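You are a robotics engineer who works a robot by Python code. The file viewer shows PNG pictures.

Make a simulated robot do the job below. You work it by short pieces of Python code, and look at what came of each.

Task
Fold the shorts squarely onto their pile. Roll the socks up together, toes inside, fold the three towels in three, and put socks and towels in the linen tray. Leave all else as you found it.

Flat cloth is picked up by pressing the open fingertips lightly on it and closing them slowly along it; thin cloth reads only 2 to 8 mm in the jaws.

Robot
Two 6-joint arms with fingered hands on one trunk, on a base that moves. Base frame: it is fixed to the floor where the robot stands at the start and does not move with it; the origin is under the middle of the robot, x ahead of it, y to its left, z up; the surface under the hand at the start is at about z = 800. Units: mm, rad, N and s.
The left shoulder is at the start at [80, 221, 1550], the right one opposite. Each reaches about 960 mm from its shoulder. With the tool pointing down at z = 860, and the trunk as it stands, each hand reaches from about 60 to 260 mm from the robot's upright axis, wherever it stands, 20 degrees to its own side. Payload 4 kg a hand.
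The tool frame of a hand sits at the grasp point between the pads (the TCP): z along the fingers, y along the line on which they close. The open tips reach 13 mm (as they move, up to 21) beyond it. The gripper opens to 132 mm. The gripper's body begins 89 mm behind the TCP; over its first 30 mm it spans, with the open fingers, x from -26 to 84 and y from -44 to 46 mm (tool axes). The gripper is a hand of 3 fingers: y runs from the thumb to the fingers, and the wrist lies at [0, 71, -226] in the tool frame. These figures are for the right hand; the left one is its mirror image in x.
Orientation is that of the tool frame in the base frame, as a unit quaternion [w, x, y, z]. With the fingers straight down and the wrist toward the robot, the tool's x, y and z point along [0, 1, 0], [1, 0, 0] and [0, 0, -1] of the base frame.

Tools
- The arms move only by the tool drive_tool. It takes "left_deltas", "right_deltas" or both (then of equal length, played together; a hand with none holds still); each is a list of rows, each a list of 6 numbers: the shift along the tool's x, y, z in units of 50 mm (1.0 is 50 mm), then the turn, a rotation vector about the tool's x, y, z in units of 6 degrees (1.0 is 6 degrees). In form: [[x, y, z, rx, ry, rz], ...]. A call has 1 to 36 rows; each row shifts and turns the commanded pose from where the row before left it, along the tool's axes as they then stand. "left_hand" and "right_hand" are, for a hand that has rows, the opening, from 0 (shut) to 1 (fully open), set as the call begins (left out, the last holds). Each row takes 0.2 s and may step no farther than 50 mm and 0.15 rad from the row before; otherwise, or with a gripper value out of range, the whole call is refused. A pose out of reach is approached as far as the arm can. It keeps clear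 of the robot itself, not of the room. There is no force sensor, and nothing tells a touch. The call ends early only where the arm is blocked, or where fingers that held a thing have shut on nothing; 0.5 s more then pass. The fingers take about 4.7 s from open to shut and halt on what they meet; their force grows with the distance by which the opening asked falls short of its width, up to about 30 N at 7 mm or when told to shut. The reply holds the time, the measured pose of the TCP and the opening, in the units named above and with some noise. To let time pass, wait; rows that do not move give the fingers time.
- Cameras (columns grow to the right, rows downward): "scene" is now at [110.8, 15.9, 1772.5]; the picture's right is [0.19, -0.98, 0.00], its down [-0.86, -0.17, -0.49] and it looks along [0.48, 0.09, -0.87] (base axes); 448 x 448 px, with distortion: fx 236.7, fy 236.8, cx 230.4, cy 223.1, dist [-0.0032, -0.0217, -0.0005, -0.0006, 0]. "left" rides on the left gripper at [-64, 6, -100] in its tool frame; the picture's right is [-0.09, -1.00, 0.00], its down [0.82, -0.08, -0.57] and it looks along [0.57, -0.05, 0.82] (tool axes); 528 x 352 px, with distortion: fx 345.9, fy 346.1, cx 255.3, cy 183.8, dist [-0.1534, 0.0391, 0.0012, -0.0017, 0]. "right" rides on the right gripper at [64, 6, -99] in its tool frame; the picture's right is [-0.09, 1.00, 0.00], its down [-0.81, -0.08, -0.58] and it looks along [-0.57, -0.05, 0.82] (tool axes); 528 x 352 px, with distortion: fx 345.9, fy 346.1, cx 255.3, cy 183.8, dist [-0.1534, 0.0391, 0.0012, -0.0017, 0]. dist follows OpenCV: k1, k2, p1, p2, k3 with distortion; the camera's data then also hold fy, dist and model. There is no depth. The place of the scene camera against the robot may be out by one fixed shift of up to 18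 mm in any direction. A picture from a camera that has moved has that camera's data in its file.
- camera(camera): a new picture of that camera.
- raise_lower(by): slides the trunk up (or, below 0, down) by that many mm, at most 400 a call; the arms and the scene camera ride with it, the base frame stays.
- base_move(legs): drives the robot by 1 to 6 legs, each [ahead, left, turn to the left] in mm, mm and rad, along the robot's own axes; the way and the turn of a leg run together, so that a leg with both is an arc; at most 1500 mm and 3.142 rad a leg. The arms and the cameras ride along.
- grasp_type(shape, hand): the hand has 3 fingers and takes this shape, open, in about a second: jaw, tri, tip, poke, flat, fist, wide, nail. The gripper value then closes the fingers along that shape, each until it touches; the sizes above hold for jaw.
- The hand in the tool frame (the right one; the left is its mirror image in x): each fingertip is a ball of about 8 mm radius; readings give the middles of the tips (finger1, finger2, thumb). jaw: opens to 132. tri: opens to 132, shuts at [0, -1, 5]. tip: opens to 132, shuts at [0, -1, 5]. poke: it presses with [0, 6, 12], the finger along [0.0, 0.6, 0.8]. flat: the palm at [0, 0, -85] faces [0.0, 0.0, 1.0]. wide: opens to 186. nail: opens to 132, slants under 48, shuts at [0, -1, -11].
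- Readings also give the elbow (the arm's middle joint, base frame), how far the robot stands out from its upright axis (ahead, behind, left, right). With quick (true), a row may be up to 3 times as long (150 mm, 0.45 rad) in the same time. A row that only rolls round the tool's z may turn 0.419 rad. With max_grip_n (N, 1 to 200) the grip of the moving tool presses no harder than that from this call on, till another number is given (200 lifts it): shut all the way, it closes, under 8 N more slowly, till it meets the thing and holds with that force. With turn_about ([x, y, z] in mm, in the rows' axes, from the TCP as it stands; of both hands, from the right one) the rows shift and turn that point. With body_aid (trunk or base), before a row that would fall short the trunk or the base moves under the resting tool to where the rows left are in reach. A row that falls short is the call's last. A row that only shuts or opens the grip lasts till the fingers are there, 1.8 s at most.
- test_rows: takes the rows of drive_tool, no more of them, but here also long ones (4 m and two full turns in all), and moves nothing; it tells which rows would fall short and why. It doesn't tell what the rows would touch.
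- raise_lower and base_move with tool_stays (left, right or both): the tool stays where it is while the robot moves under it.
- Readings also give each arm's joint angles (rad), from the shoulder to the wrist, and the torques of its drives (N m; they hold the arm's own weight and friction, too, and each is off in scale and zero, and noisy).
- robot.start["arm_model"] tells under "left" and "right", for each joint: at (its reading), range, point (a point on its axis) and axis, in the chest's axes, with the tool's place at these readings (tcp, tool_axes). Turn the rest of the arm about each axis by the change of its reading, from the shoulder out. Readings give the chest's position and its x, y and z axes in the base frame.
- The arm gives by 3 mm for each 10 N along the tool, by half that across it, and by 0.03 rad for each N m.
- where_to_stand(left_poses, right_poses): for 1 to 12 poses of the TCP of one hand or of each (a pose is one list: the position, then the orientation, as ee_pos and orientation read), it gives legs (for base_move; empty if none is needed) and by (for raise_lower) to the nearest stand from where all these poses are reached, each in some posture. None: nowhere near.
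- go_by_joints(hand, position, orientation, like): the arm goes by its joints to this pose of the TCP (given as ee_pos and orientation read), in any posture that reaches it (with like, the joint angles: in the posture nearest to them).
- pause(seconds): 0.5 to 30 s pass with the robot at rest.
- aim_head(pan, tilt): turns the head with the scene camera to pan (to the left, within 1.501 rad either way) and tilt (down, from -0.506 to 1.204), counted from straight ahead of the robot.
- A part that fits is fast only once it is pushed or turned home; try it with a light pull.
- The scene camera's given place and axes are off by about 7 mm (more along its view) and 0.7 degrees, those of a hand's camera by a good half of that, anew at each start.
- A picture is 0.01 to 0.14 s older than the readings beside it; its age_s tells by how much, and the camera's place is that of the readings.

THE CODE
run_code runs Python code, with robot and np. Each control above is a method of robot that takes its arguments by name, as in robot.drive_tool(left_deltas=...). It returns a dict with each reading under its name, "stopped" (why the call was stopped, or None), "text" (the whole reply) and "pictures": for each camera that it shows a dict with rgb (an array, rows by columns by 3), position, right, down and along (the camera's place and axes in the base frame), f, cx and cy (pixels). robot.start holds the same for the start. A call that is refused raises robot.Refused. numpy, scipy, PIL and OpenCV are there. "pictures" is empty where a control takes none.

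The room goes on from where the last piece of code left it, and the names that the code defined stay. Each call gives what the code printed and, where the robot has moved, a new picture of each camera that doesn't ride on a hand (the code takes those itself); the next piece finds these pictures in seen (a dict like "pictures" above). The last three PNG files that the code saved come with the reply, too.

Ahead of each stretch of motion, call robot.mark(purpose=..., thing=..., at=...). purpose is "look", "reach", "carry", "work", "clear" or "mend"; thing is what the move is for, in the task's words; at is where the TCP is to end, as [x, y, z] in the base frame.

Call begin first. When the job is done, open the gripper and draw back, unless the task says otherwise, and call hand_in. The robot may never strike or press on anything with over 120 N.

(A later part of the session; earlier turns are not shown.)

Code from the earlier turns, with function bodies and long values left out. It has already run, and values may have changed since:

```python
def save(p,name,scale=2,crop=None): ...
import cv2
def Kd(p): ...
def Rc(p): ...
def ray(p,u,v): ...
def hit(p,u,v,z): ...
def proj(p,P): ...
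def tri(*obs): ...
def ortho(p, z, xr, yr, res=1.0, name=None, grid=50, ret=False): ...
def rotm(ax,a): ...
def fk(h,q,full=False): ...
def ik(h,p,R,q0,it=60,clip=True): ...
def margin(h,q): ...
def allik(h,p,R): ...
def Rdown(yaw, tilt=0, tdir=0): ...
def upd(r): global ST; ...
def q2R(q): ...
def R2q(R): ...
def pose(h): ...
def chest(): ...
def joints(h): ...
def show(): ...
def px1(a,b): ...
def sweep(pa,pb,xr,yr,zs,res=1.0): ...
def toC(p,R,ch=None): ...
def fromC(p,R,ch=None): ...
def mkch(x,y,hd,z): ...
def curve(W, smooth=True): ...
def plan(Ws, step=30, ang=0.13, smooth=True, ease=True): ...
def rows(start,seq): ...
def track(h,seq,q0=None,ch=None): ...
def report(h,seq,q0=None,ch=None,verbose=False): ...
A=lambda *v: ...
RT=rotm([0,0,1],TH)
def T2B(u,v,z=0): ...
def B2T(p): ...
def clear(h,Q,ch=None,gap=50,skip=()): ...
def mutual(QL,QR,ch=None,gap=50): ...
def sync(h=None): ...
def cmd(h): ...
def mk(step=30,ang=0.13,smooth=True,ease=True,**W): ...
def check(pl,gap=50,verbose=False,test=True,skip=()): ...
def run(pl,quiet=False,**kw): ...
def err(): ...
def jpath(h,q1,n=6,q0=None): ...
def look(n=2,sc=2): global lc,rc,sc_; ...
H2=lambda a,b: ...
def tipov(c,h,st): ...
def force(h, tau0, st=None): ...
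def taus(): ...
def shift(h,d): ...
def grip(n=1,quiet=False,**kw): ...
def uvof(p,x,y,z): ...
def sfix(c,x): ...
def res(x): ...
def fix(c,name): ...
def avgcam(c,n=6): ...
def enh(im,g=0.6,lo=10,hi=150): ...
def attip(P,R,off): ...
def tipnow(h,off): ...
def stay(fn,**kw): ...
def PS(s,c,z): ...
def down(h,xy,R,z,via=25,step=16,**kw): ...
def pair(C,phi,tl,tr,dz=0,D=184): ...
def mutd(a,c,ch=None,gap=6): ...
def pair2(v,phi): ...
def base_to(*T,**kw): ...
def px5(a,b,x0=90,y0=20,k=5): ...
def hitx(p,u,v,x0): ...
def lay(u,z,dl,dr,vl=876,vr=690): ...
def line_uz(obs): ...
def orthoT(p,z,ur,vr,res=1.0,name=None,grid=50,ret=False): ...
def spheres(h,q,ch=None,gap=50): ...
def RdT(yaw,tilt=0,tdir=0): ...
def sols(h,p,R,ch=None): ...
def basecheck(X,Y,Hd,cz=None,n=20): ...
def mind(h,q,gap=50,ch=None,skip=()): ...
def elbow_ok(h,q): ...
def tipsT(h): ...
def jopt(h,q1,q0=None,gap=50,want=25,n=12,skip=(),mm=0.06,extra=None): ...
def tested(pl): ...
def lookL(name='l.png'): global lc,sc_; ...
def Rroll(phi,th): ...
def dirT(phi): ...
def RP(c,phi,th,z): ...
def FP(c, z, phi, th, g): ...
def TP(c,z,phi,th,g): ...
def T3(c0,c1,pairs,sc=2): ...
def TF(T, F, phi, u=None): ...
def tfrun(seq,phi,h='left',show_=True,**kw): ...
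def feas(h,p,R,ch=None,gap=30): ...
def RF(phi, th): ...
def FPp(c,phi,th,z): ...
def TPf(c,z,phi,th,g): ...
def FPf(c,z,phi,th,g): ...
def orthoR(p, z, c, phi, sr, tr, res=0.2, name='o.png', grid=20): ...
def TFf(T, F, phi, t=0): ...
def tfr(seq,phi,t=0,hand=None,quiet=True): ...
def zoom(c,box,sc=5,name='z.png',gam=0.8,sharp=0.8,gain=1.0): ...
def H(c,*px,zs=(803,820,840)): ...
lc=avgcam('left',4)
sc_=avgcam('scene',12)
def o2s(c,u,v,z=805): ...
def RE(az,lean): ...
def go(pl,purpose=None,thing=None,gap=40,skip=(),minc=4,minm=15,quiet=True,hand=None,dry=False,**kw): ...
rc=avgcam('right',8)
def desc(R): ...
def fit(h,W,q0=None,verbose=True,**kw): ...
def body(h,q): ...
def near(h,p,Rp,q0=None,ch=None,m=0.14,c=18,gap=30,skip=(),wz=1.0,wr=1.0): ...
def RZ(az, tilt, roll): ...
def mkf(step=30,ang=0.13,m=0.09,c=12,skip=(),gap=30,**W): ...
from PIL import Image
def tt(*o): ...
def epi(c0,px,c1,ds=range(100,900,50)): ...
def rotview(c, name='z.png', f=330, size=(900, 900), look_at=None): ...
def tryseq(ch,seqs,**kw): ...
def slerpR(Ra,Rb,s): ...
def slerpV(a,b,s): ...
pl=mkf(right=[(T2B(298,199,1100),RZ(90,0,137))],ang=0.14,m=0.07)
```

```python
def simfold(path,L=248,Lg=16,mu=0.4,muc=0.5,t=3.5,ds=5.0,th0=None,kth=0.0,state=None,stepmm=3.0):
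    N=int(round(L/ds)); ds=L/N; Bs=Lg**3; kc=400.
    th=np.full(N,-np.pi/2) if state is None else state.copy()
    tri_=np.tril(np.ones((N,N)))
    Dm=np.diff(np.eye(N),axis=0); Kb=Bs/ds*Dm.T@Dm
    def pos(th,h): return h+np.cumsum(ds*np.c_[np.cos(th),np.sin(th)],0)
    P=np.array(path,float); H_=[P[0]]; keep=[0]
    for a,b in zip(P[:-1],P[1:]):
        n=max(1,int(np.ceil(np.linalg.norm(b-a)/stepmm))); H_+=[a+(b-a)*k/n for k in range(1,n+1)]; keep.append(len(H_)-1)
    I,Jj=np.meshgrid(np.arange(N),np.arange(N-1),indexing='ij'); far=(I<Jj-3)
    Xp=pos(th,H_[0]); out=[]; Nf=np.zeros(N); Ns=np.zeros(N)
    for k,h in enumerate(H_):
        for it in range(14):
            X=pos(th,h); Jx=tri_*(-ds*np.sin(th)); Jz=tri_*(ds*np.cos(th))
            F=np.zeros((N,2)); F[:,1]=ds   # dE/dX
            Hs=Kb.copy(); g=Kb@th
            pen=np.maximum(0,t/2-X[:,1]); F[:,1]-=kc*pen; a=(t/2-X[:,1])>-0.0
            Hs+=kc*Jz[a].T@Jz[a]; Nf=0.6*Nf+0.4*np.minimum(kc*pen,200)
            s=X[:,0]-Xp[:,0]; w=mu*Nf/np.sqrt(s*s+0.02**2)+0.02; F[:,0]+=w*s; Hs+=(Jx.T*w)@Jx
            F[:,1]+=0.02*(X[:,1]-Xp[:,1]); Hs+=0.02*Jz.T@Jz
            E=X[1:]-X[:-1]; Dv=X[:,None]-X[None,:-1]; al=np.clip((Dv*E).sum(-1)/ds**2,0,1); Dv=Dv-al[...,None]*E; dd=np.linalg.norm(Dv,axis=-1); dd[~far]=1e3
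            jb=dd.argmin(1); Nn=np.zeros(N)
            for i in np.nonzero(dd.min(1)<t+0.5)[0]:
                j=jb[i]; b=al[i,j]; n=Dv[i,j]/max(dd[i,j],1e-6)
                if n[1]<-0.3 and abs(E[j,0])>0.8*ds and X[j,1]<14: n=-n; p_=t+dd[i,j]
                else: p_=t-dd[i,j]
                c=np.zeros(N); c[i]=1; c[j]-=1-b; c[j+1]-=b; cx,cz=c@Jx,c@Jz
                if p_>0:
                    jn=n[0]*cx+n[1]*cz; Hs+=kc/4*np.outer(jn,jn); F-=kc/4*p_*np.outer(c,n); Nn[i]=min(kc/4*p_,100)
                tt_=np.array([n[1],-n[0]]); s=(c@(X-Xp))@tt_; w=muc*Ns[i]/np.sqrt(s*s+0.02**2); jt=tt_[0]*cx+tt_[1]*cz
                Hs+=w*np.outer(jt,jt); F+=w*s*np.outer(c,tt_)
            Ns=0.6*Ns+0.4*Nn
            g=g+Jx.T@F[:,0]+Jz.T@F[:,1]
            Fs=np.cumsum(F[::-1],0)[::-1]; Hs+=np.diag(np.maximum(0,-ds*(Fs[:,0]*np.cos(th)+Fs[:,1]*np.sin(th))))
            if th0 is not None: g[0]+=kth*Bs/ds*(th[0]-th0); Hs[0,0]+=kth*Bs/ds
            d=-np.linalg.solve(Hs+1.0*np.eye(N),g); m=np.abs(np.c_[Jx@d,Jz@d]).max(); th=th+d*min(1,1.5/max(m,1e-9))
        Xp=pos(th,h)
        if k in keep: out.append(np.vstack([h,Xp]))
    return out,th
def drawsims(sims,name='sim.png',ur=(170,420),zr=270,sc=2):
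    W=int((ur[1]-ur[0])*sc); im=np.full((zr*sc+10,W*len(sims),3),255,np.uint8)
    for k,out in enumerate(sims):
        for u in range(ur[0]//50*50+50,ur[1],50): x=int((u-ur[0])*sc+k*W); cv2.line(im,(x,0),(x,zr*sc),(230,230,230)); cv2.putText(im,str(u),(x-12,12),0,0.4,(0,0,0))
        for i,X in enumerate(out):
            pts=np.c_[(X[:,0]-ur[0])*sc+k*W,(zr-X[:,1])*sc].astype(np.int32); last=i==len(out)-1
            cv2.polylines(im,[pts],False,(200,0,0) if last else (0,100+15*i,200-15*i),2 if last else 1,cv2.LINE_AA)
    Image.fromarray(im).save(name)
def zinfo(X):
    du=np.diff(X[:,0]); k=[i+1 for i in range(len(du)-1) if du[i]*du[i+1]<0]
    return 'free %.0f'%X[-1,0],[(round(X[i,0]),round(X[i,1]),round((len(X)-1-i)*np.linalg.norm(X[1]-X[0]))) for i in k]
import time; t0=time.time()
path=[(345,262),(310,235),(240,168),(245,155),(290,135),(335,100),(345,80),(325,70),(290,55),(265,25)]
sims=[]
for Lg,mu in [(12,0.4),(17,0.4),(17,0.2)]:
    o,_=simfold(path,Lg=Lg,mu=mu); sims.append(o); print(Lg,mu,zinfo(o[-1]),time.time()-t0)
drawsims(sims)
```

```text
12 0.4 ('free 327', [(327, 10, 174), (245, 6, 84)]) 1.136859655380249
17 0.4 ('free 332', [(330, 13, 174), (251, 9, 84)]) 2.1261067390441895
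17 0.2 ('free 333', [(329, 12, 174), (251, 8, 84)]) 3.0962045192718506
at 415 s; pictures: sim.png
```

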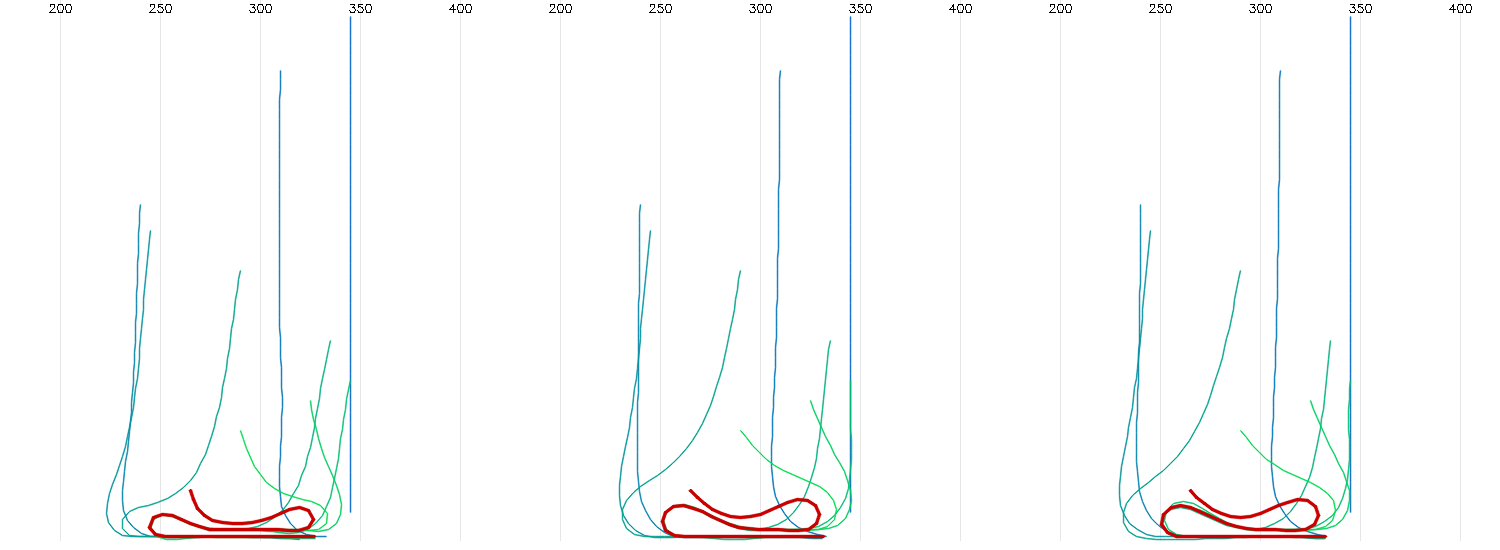

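```python
vL,vR=430,197
Rv=cmd('right')[1]
def LR(u,h,tl,dR=(0,-17),Rr=None): 
    return (T2B(u,vL,801+h),RZ(0,tl,0)),(T2B(u+dR[0],vR,801+h+dR[1]),Rv if Rr is None else Rr)
S_=[LR(322,272,82),LR(318,252,80),LR(280,228,78),LR(245,198,74),LR(215,163,68)]
WL=fit('left',[s[0] for s in S_]); WR=fit('right',[s[1] for s in S_],m=0.09)
pl=mkf(left=WL,right=WR,step=16,ang=0.1)
go(pl,'work','towels')
look(2); zoom(sc_,(170,170,320,290),7,'z2.png')
```

```text
left [ 322.  430. 1073.] dev 0 e 0.0 z az 0 tilt 82 | y az 360 el 82 [-0.17 -0.27  2.34 -0.16 -1.36  0.21]
  left [ 318.  430. 1053.] dev 0 e 0.0 z az 0 tilt 80 | y az 360 el 80 [-0.17 -0.28  2.31 -0.15 -1.35  0.21]
  left [ 280.  430. 1029.] dev 0 e 0.0 z az 360 tilt 78 | y az 360 el 78 [-0.21 -0.4   2.34 -0.17 -1.31  0.26]
  left [245. 430. 999.] dev 0 e 0.0 z az 360 tilt 74 | y az 360 el 74 [-0.24 -0.48  2.35 -0.17 -1.3   0.3 ]
  left [215. 430. 964.] dev 0 e 0.0 z az 360 tilt 68 | y az 360 el 68 [-0.27 -0.54  2.34 -0.16 -1.34  0.33]
  right [ 322.  197. 1056.] dev 0 e 0.0 z az 222 tilt 0 | y az 227 el 0 [-0.28  0.38  1.93  0.38 -1.69  2.7 ]
  right [ 318.  197. 1036.] dev 0 e 0.0 z az 196 tilt 0 | y az 227 el 0 [-0.28  0.34  1.92  0.37 -1.65  2.69]
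  right [ 280.  197. 1012.] dev 0 e 0.0 z az 187 tilt 0 | y az 227 el 0 [-0.3   0.22  2.02  0.36 -1.62  2.69]
  right [245. 197. 982.] dev 0 e 0.0 z az 189 tilt 0 | y az 227 el 0 [-0.32  0.1   2.08  0.35 -1.56  2.69]
  right [215. 197. 947.] dev 0 e 0.0 z az 192 tilt 0 | y az 227 el 0 [-0.34 -0.02  2.1   0.34 -1.46  2.68]
left n15 err 0.000 margin 0.17 clear 92@11; right n15 err 0.000 margin 0.20 clear 157@9
  mutual (132, 'hand7', 'hand6', 14)
at 419 s; pictures: scene, hands.png, z2.png
```

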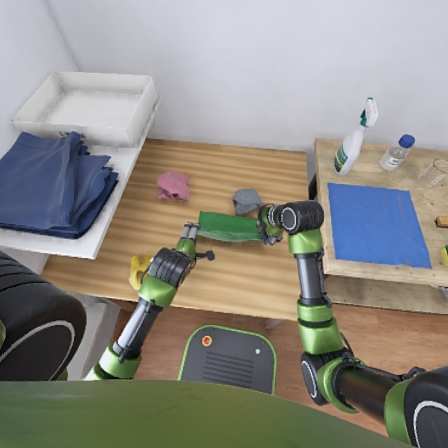

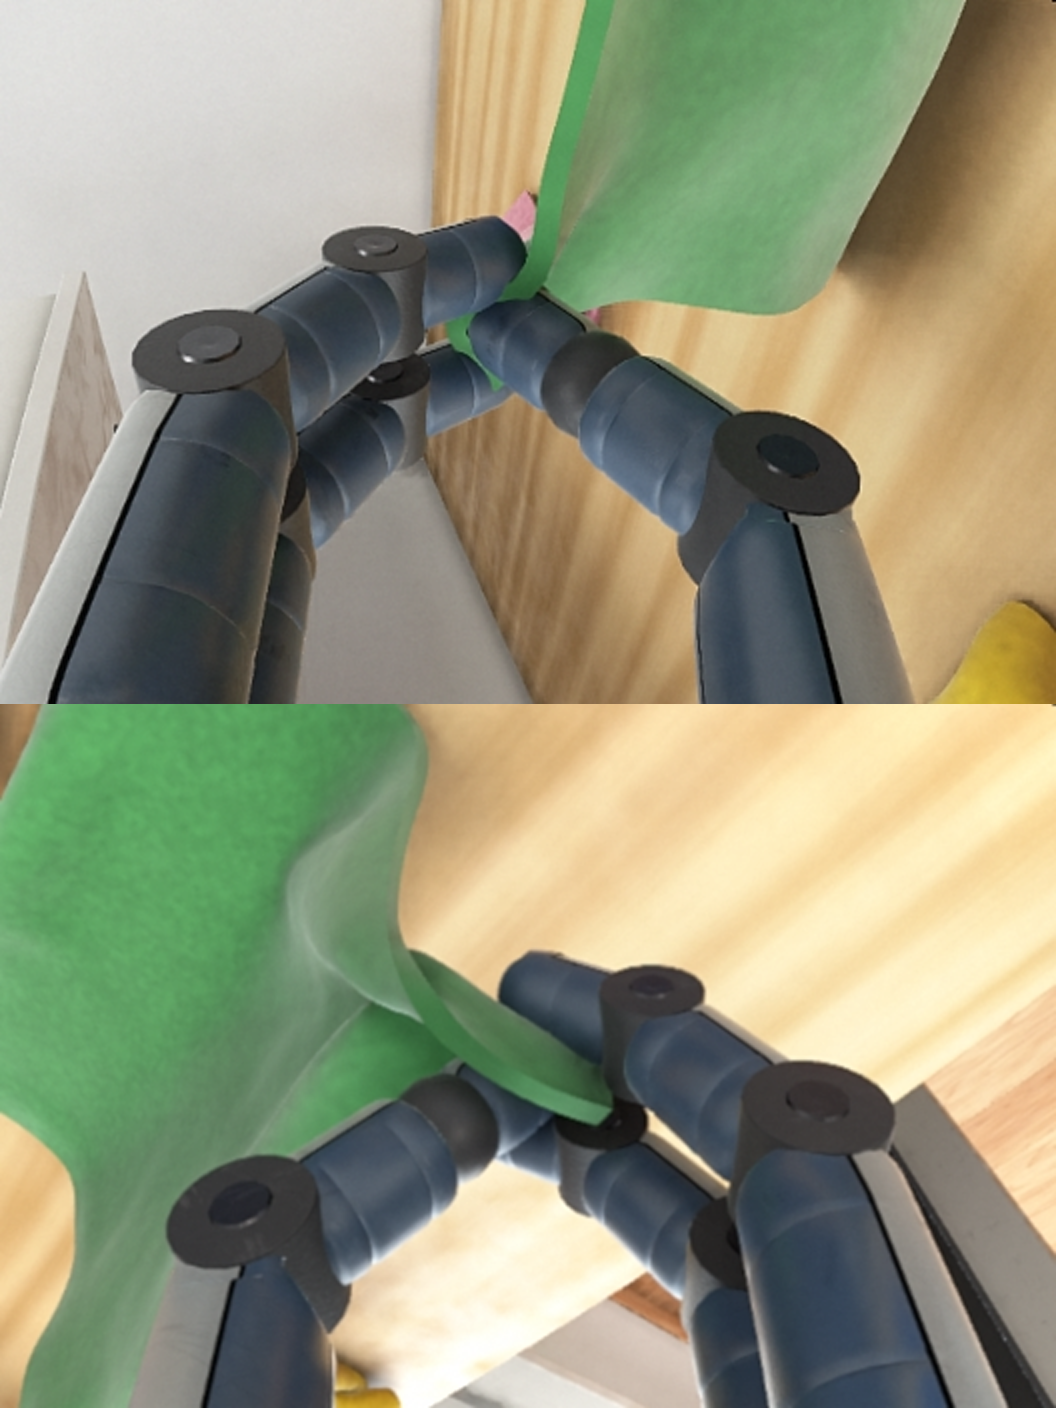

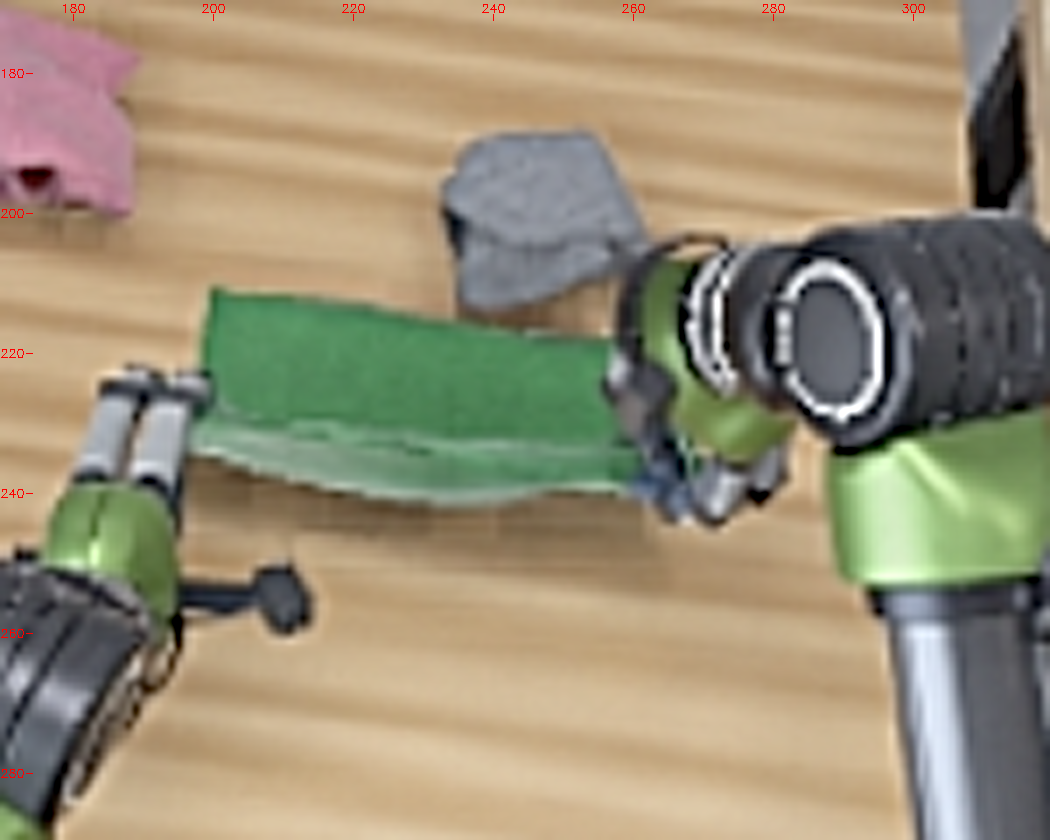

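```python
look(3)
H(sc_,(200,210.6),(215,211.8),(235,215),(256,218),zs=(803,))
H(rc,(20,1),(1,46),(1,205),(20,215),(208,1),zs=(803,))
H(lc,(420,135),(482,1),(450,75),zs=(803,815,830))
orthoT(rc,803,(150,420),(120,500),0.4,'z.png',grid=20)
orthoT(sc_,803,(150,420),(120,500),0.4,'z2.png',grid=20)
```

```text
(200, 210.6) [[382.0, 457.0, 803.0]]
(215, 211.8) [[384.0, 395.0, 803.0]]
(235, 215) [[379.0, 311.0, 803.0]]
(256, 218) [[376.0, 224.0, 803.0]]
(20, 1) [[367.0, 268.0, 803.0]]
(1, 46) [[367.0, 306.0, 803.0]]
(1, 205) [[316.0, 458.0, 803.0]]
(20, 215) [[296.0, 456.0, 803.0]]
(208, 1) [[267.0, 188.0, 803.0]]
(420, 135) [[277.0, 462.0, 803.0], [267.0, 457.0, 815.0], [256.0, 450.0, 830.0]]
(482, 1) [[266.0, 367.0, 803.0], [258.0, 367.0, 815.0], [247.0, 367.0, 830.0]]
(450, 75) [[270.0, 415.0, 803.0], [262.0, 412.0, 815.0], [251.0, 408.0, 830.0]]
at 419 s; pictures: hands.png, z.png, z2.png
```

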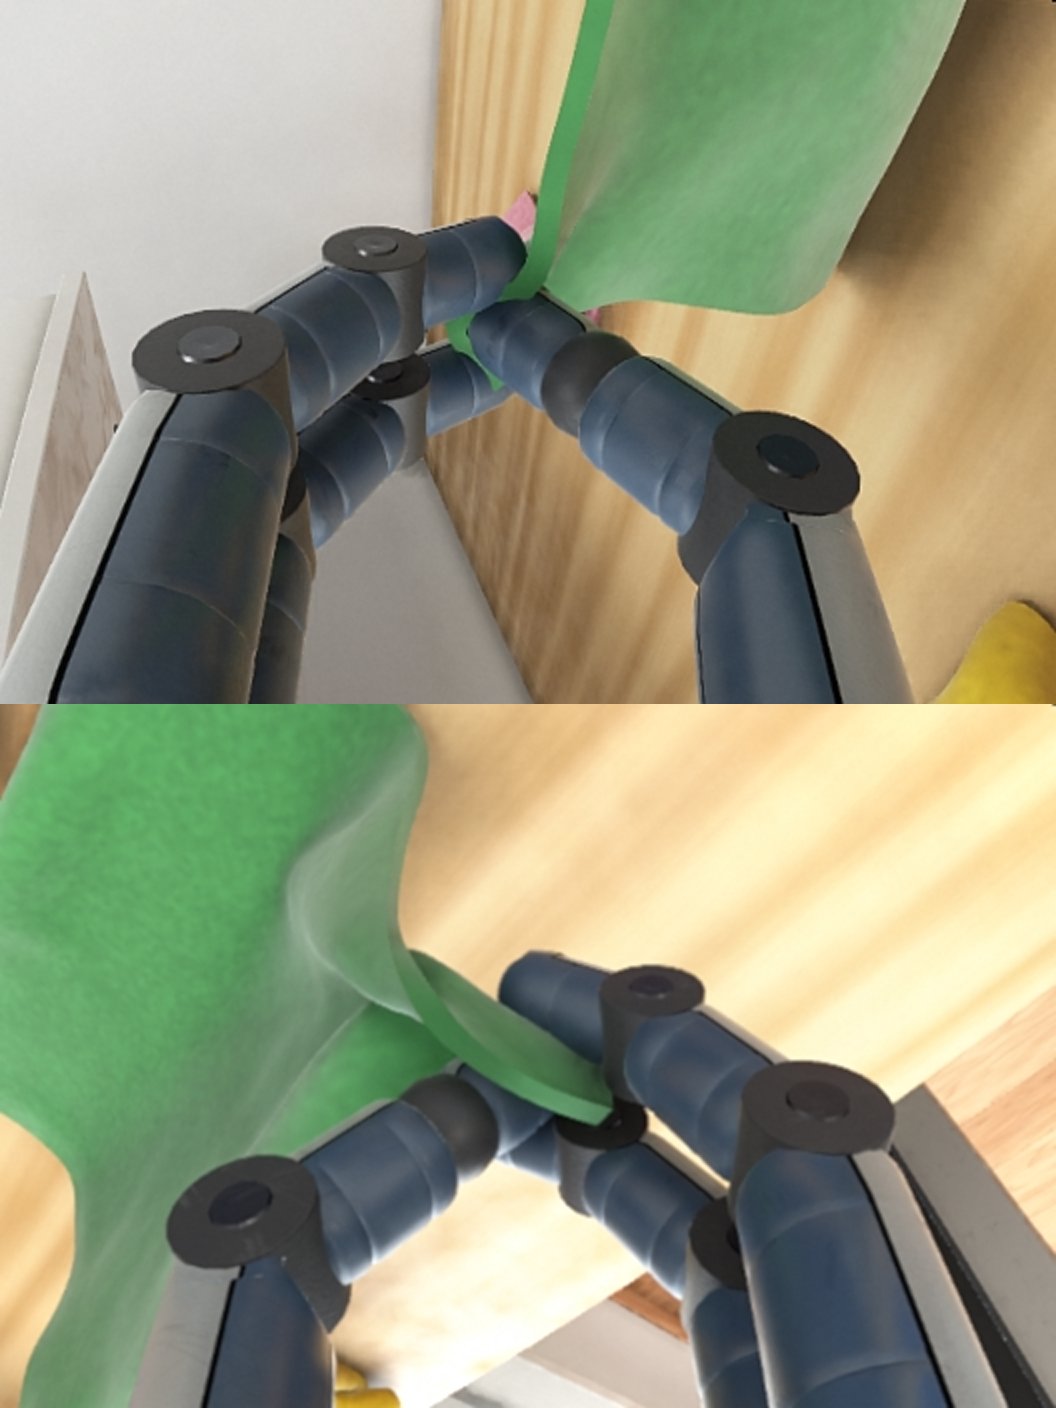

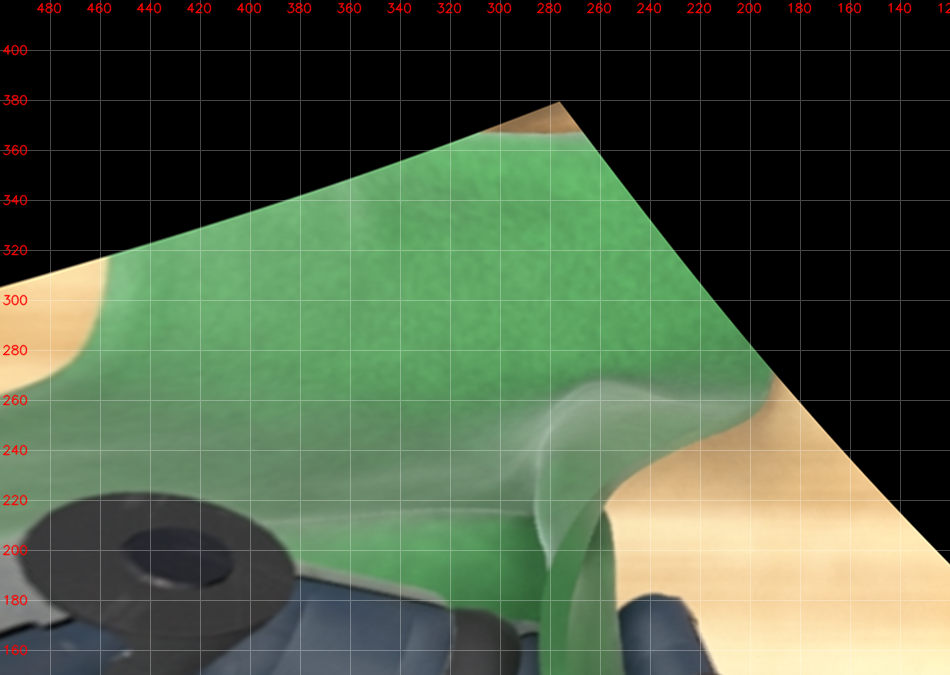

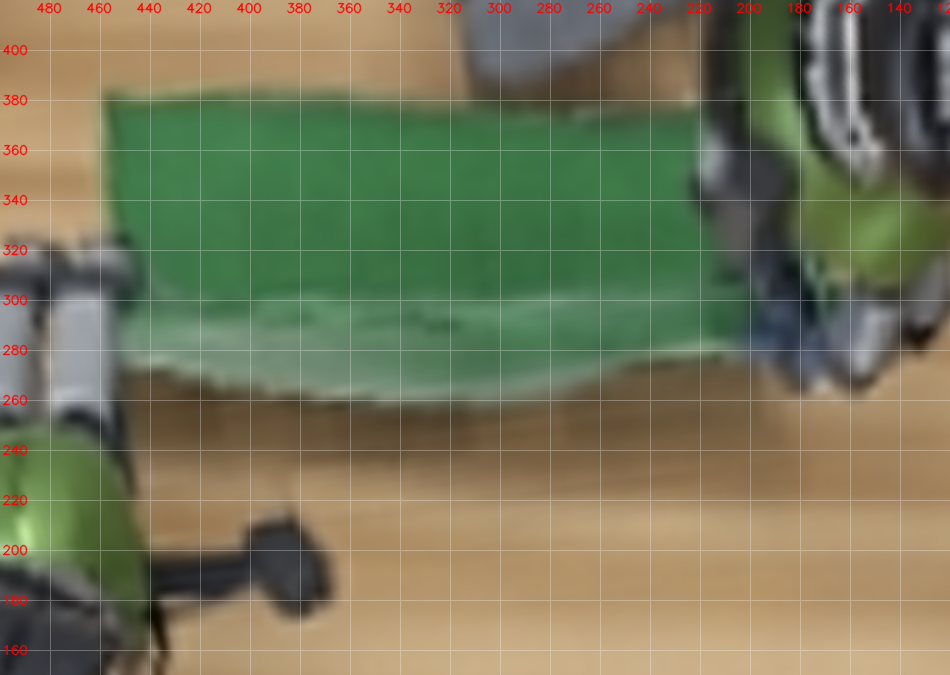

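```python
def hitv(c,x,y,v):
    o=B2T(c['position']); r=RT.T@ray(c,x,y); return o+r*(v-o[1])/r[1]
for v in (440,450,457):
    print(v,'L',[hitv(lc,*p,v)[[0,2]].round(0).tolist() for p in [(285,152),(310,150),(350,154),(385,157),(405,151),(420,135)]])
    print(v,'R',[hitv(rc,*p,v)[[0,2]].round(0).tolist() for p in [(1,205),(20,215),(35,232),(38,260),(36,290),(20,322),(10,350)]])
for v in (185,195,205):
    print(v,'Rside',[hitv(rc,*p,v)[[0,2]].round(0).tolist() for p in [(208,1),(214,25),(206,55),(199,90),(203,120)]])
sims=[]
for Lg,mu,L in [(17,0.5,262),(22,0.5,262),(22,1.0,262),(22,1.0,275)]:
    o,_=simfold([(332,290),(328,252),(290,228),(255,198),(225,163)],L=L,Lg=Lg,mu=mu); sims.append(o); X=o[-1]; print(Lg,mu,L,zinfo(X),X[::6].round(0).tolist())
```

```text
440 L [[239.0, 936.0], [238.0, 924.0], [231.0, 906.0], [225.0, 890.0], [227.0, 874.0], [241.0, 850.0]]
440 R [[313.0, 817.0], [294.0, 816.0], [274.0, 824.0], [259.0, 849.0], [247.0, 875.0], [246.0, 906.0], [242.0, 928.0]]
450 L [[254.0, 927.0], [254.0, 913.0], [245.0, 893.0], [238.0, 874.0], [241.0, 857.0], [257.0, 829.0]]
450 R [[315.0, 809.0], [295.0, 808.0], [275.0, 817.0], [259.0, 842.0], [247.0, 870.0], [245.0, 901.0], [242.0, 924.0]]
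457 L [[265.0, 921.0], [264.0, 905.0], [255.0, 884.0], [248.0, 864.0], [251.0, 844.0], [268.0, 814.0]]
457 R [[316.0, 804.0], [296.0, 803.0], [275.0, 811.0], [259.0, 838.0], [247.0, 866.0], [245.0, 898.0], [241.0, 921.0]]
185 Rside [[267.0, 823.0], [257.0, 866.0], [254.0, 917.0], [251.0, 950.0], [247.0, 965.0]]
195 Rside [[268.0, 761.0], [255.0, 816.0], [251.0, 881.0], [248.0, 923.0], [243.0, 942.0]]
205 Rside [[269.0, 700.0], [254.0, 766.0], [249.0, 846.0], [245.0, 897.0], [239.0, 920.0]]
17 0.5 262 ('free 327', [(216, 32, 131)]) [[225.0, 163.0], [225.0, 133.0], [223.0, 103.0], [220.0, 72.0], [217.0, 42.0], [220.0, 13.0], [246.0, 2.0], [277.0, 2.0], [307.0, 2.0]]
22 0.5 262 ('free 330', [(216, 37, 136)]) [[225.0, 163.0], [224.0, 133.0], [222.0, 103.0], [219.0, 73.0], [216.0, 42.0], [222.0, 13.0], [249.0, 2.0], [279.0, 2.0], [309.0, 2.0]]
22 1.0 262 ('free 330', [(216, 37, 136)]) [[225.0, 163.0], [223.0, 133.0], [221.0, 103.0], [218.0, 73.0], [216.0, 42.0], [223.0, 13.0], [249.0, 2.0], [279.0, 2.0], [309.0, 2.0]]
22 1.0 275 ('free 331', [(207, 29, 140)]) [[225.0, 163.0], [223.0, 133.0], [220.0, 103.0], [215.0, 74.0], [208.0, 44.0], [211.0, 15.0], [236.0, 2.0], [266.0, 2.0], [296.0, 2.0], [326.0, 1.0]]
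at 419 s; pictures: none, as the robot has not moved
```

```python
real=np.array([(215,163),(243,129),(245,99),(245,65),(257,37),(275,11),(296,2),(372,2)],float)
sims=[];states={}
for Lg,mu,kth in [(20,0.5,0.15),(26,0.5,0.15),(32,0.5,0.15),(26,1.0,0.15)]:
    o,th=simfold([(298,294),(298,294),(322,272),(318,252),(280,228),(245,198),(215,163)],L=269,Lg=Lg,mu=mu,th0=-0.4,kth=kth); sims.append([o[0],o[2],o[3],o[4],real,o[-1]]); states[(Lg,mu)]=th; print(Lg,mu,zinfo(o[-1]))
drawsims(sims,ur=(190,400),zr=300)
```

```text
20 0.5 ('free 327', [(216, 153, 259), (208, 34, 139)])
26 0.5 ('free 321', [(216, 148, 254), (201, 35, 139)])
32 0.5 ('free 322', [(351, 20, 40)])
26 1.0 ('free 333', [(217, 138, 244), (214, 54, 159)])
at 419 s; pictures: sim.png
```

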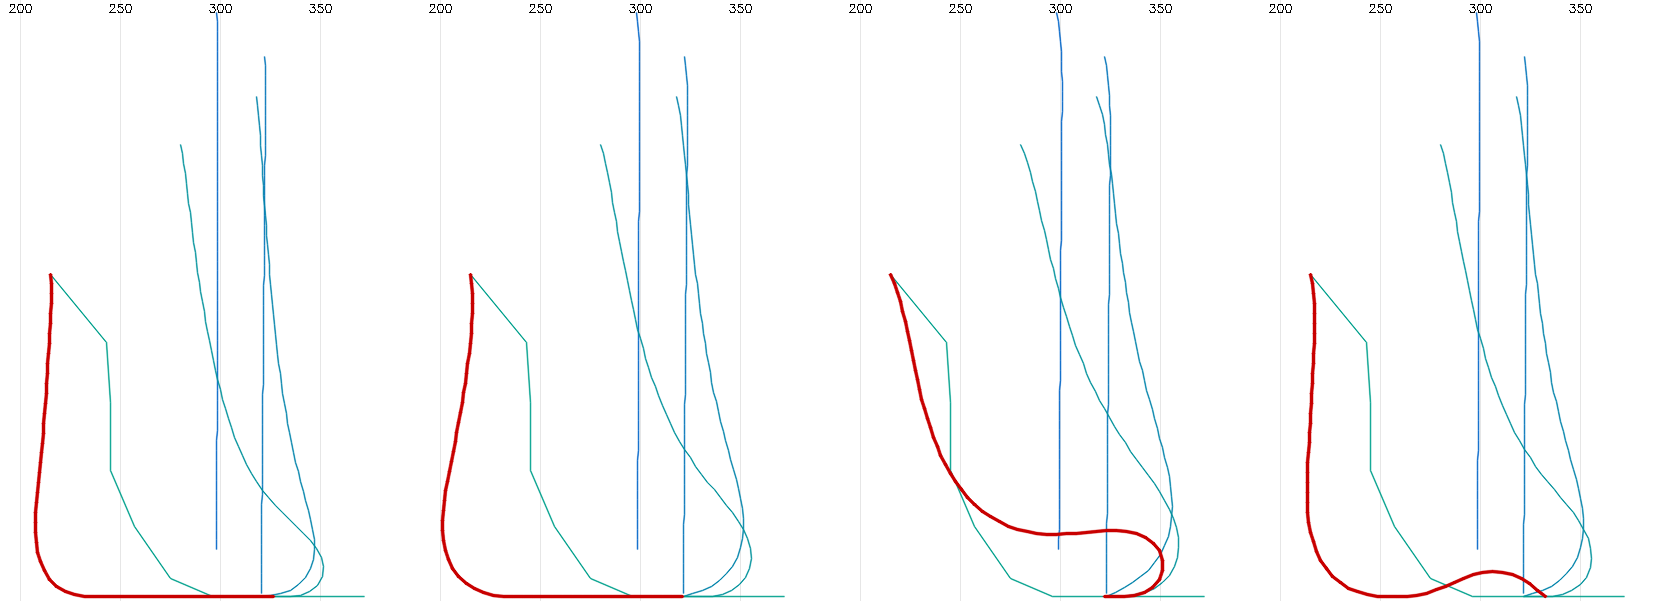

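```python
def th_from(pts,L,ds=5.0):
    from scipy.interpolate import splprep,splev
    tck,_=splprep(np.array(pts,float).T,s=6,k=3); uu=np.linspace(0,1,600); C=np.array(splev(uu,tck)).T
    s=np.r_[0,np.cumsum(np.linalg.norm(np.diff(C,axis=0),axis=1))]; N=int(round(L/ds)); ss=np.linspace(0,s[-1],N+1)
    X=np.c_[np.interp(ss,s,C[:,0]),np.interp(ss,s,C[:,1])]; d=np.diff(X,axis=0); return np.unwrap(np.arctan2(d[:,1],d[:,0])),s[-1]
pts=[(215,163),(232,148),(241,125),(244,99),(246,65),(256,37),(275,12),(296,2),(320,2),(345,2),(372,2)]
th_,Lr=th_from(pts,272); print(Lr)
sims=[]
for Lg,mu,kth in [(20,0.5,1),(26,0.5,1),(32,0.5,1),(26,1.0,1)]:
    o,th=simfold([(215,163)]*8,L=272,Lg=Lg,mu=mu,th0=-0.4,kth=kth,state=th_); sims.append([real,o[-1]]); states[(Lg,mu)]=th; print(Lg,mu,zinfo(o[-1]))
drawsims(sims,ur=(190,400),zr=200)
```

```text
268.6000375754176
20 0.5 ('free 374', [])
26 0.5 ('free 374', [])
32 0.5 ('free 374', [])
26 1.0 ('free 374', [])
at 419 s; pictures: sim.png
```

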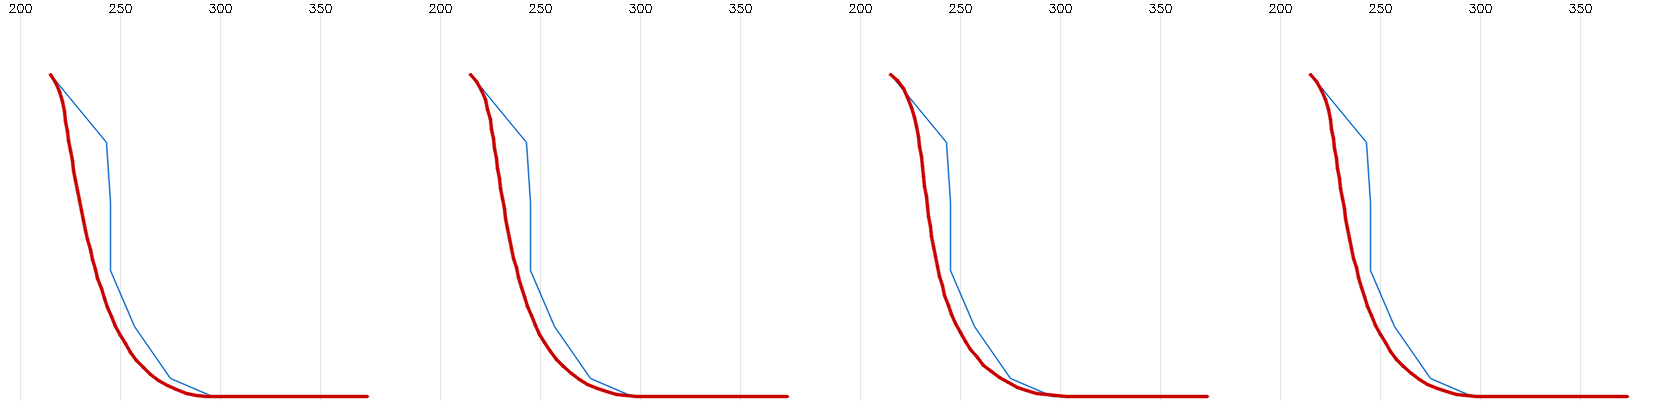

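```python
path2=[(215,163),(192,163),(215,168),(262,160),(310,130),(345,100),(345,88),(322,82),(290,62),(268,36)]
sims=[]
for Lg,mu in [(15,0.5),(20,0.5),(26,0.5),(26,0.3),(32,0.5)]:
    o,th=simfold(path2,L=269,Lg=Lg,mu=mu,th0=-0.6,kth=0.3,state=th_); sims.append(o[1:]); print(Lg,mu,zinfo(o[5]),zinfo(o[-1]))
drawsims(sims,ur=(190,390),zr=180)
```

```text
15 0.5 ('free 367', [(345, 95, 264), (263, 11, 110)]) ('free 367', [(332, 9, 184), (262, 10, 110)])
20 0.5 ('free 369', [(347, 85, 254), (264, 11, 110)]) ('free 369', [(337, 12, 189), (267, 13, 110)])
26 0.5 ('free 360', [(348, 85, 254), (252, 14, 115)]) ('free 360', [(269, 31, 264), (196, 13, 169)])
26 0.3 ('free 353', [(348, 85, 254), (251, 15, 110)]) ('free 353', [(270, 26, 259), (195, 14, 164)])
32 0.5 ('free 363', [(347, 85, 254), (250, 16, 120)]) ('free 363', [(268, 31, 264), (195, 14, 174)])
at 419 s; pictures: sim.png
```

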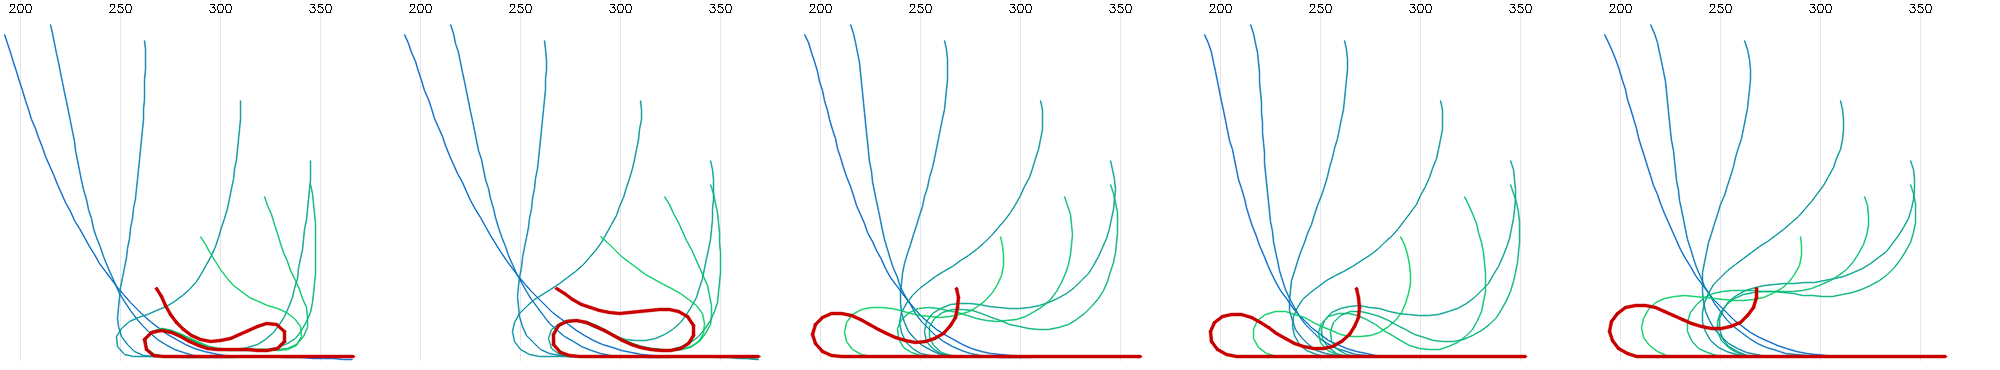

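```python
sims=[]
for far in [(372,110),(385,105)]:
  path2=[(215,163),(262,175),(310,162),(350,135),far,(far[0]-2,far[1]-14),(350,84),(315,62),(292,36)]
  for Lg,mu in [(15,0.3),(19,0.3)]:
    o,th=simfold(path2,L=269,Lg=Lg,mu=mu,muc=0.4,th0=-0.6,kth=0.3,state=th_); sims.append(o[1:]); print(far,Lg,mu,zinfo(o[4]),zinfo(o[-1]))
drawsims(sims,ur=(210,420),zr=180)
```

```text
(372, 110) 15 0.3 ('free 371', [(373, 105, 264), (285, 8, 90)]) ('free 371', [(363, 12, 179), (284, 7, 90)])
(372, 110) 19 0.3 ('free 371', [(373, 100, 259), (286, 10, 90)]) ('free 371', [(366, 11, 179), (286, 10, 90)])
(385, 105) 15 0.3 ('free 372', [(385, 100, 264), (285, 9, 90)]) ('free 372', [(364, 13, 179), (285, 8, 90)])
(385, 105) 19 0.3 ('free 371', [(386, 90, 254), (290, 9, 85)]) ('free 371', [(370, 15, 179), (289, 9, 85)])
at 419 s; pictures: sim.png
```

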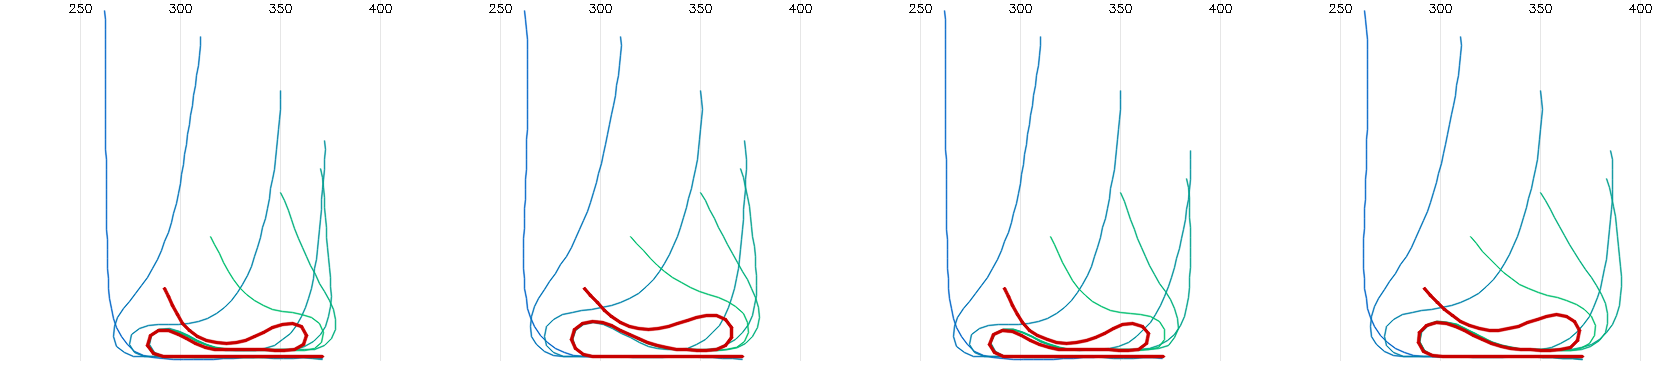

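```python
S_=[LR(255,173,66),LR(300,160,60),LR(337,135,54),LR(360,112,50)]
WL=fit('left',[s[0] for s in S_],verbose=False); WR=fit('right',[s[1] for s in S_],m=0.09,c=8)
pl=mkf(left=WL,right=WR,step=16,ang=0.1,c=6)
go(pl,'work','towels',gap=6)
look(2); zoom(sc_,(170,170,320,290),7,'z2.png')
```

```text
right [255. 197. 957.] dev 0 e 0.0 z az 358 tilt 0 | y az 227 el -0 [-0.32  0.09  2.    0.35 -1.48  2.66]
  right [300. 197. 944.] dev 0 e 0.0 z az 345 tilt 0 | y az 227 el -0 [-0.29  0.19  1.84  0.37 -1.43  2.61]
  right [337. 197. 919.] dev 0 e 0.0 z az 334 tilt 0 | y az 227 el -0 [-0.27  0.26  1.66  0.39 -1.34  2.56]
  right [360. 197. 896.] dev 0 e 0.0 z az 329 tilt 0 | y az 227 el -0 [-0.26  0.31  1.52  0.4  -1.26  2.51]
left n12 err 0.000 margin 0.23 clear 89@11; right n12 err 0.000 margin 0.33 clear 24@11
  mutual (119, 'hand7', 'hand6', 11)
at 422 s; pictures: scene, hands.png, z2.png
```

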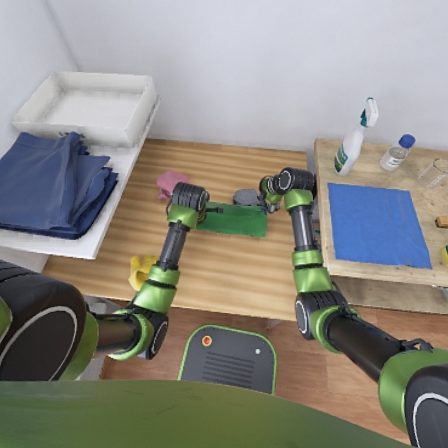

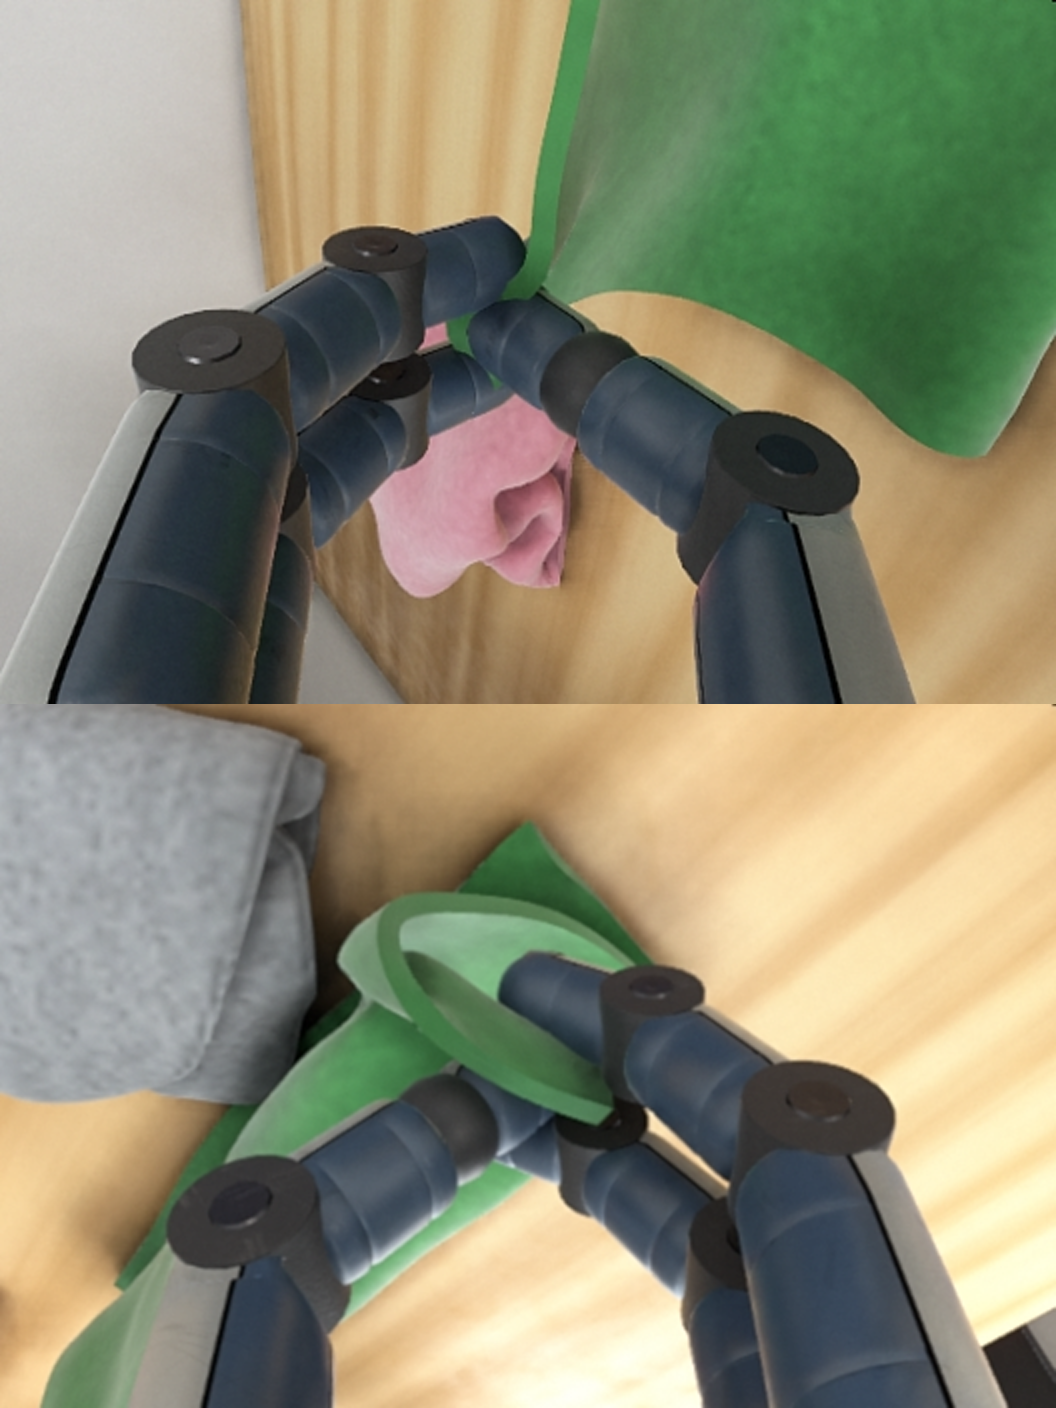

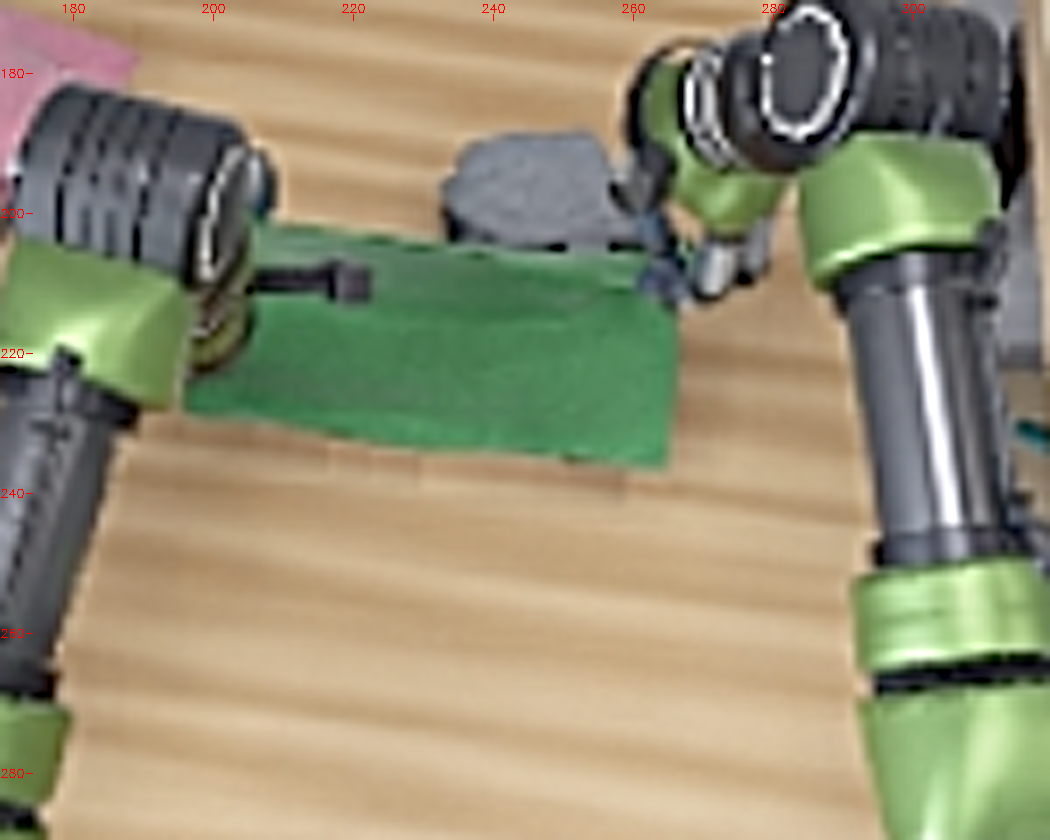

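```python
look(3)
print('free corners');H(rc,(265,59),(58,289),zs=(804,))
print('fold');H(rc,(264,238),(215,270),(176,301),zs=(808,815))
H(lc,(490,227),(527,165),zs=(808,815))
H(sc_,(196,228.5),(230,233.5),(264.5,236.5),zs=(808,815))
for v in (450,457):
    print(v,'L',[hitv(lc,*p,v)[[0,2]].round(0).tolist() for p in [(285,151),(310,145),(350,153),(400,175),(440,206),(465,223),(480,228),(492,226)]])
orthoT(rc,806,(230,440),(150,490),0.35,'z.png',grid=20)
```

```text
free corners
(265, 59) [[369.0, 183.0, 804.0]]
(58, 289) [[375.0, 457.0, 804.0]]
fold
(264, 238) [[282.0, 278.0, 808.0], [287.0, 273.0, 815.0]]
(215, 270) [[288.0, 331.0, 808.0], [292.0, 324.0, 815.0]]
(176, 301) [[288.0, 387.0, 808.0], [292.0, 378.0, 815.0]]
(490, 227) [[294.0, 462.0, 808.0], [293.0, 458.0, 815.0]]
(527, 165) [[293.0, 426.0, 808.0], [293.0, 423.0, 815.0]]
(196, 228.5) [[296.0, 456.0, 808.0], [292.0, 455.0, 815.0]]
(230, 233.5) [[291.0, 320.0, 808.0], [287.0, 320.0, 815.0]]
(264.5, 236.5) [[294.0, 186.0, 808.0], [291.0, 186.0, 815.0]]
450 L [[387.0, 865.0], [385.0, 848.0], [368.0, 835.0], [340.0, 830.0], [314.0, 836.0], [301.0, 838.0], [295.0, 835.0], [292.0, 828.0]]
457 L [[396.0, 856.0], [393.0, 838.0], [374.0, 823.0], [344.0, 818.0], [317.0, 824.0], [303.0, 826.0], [296.0, 823.0], [293.0, 816.0]]
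at 422 s; pictures: hands.png, z.png
```

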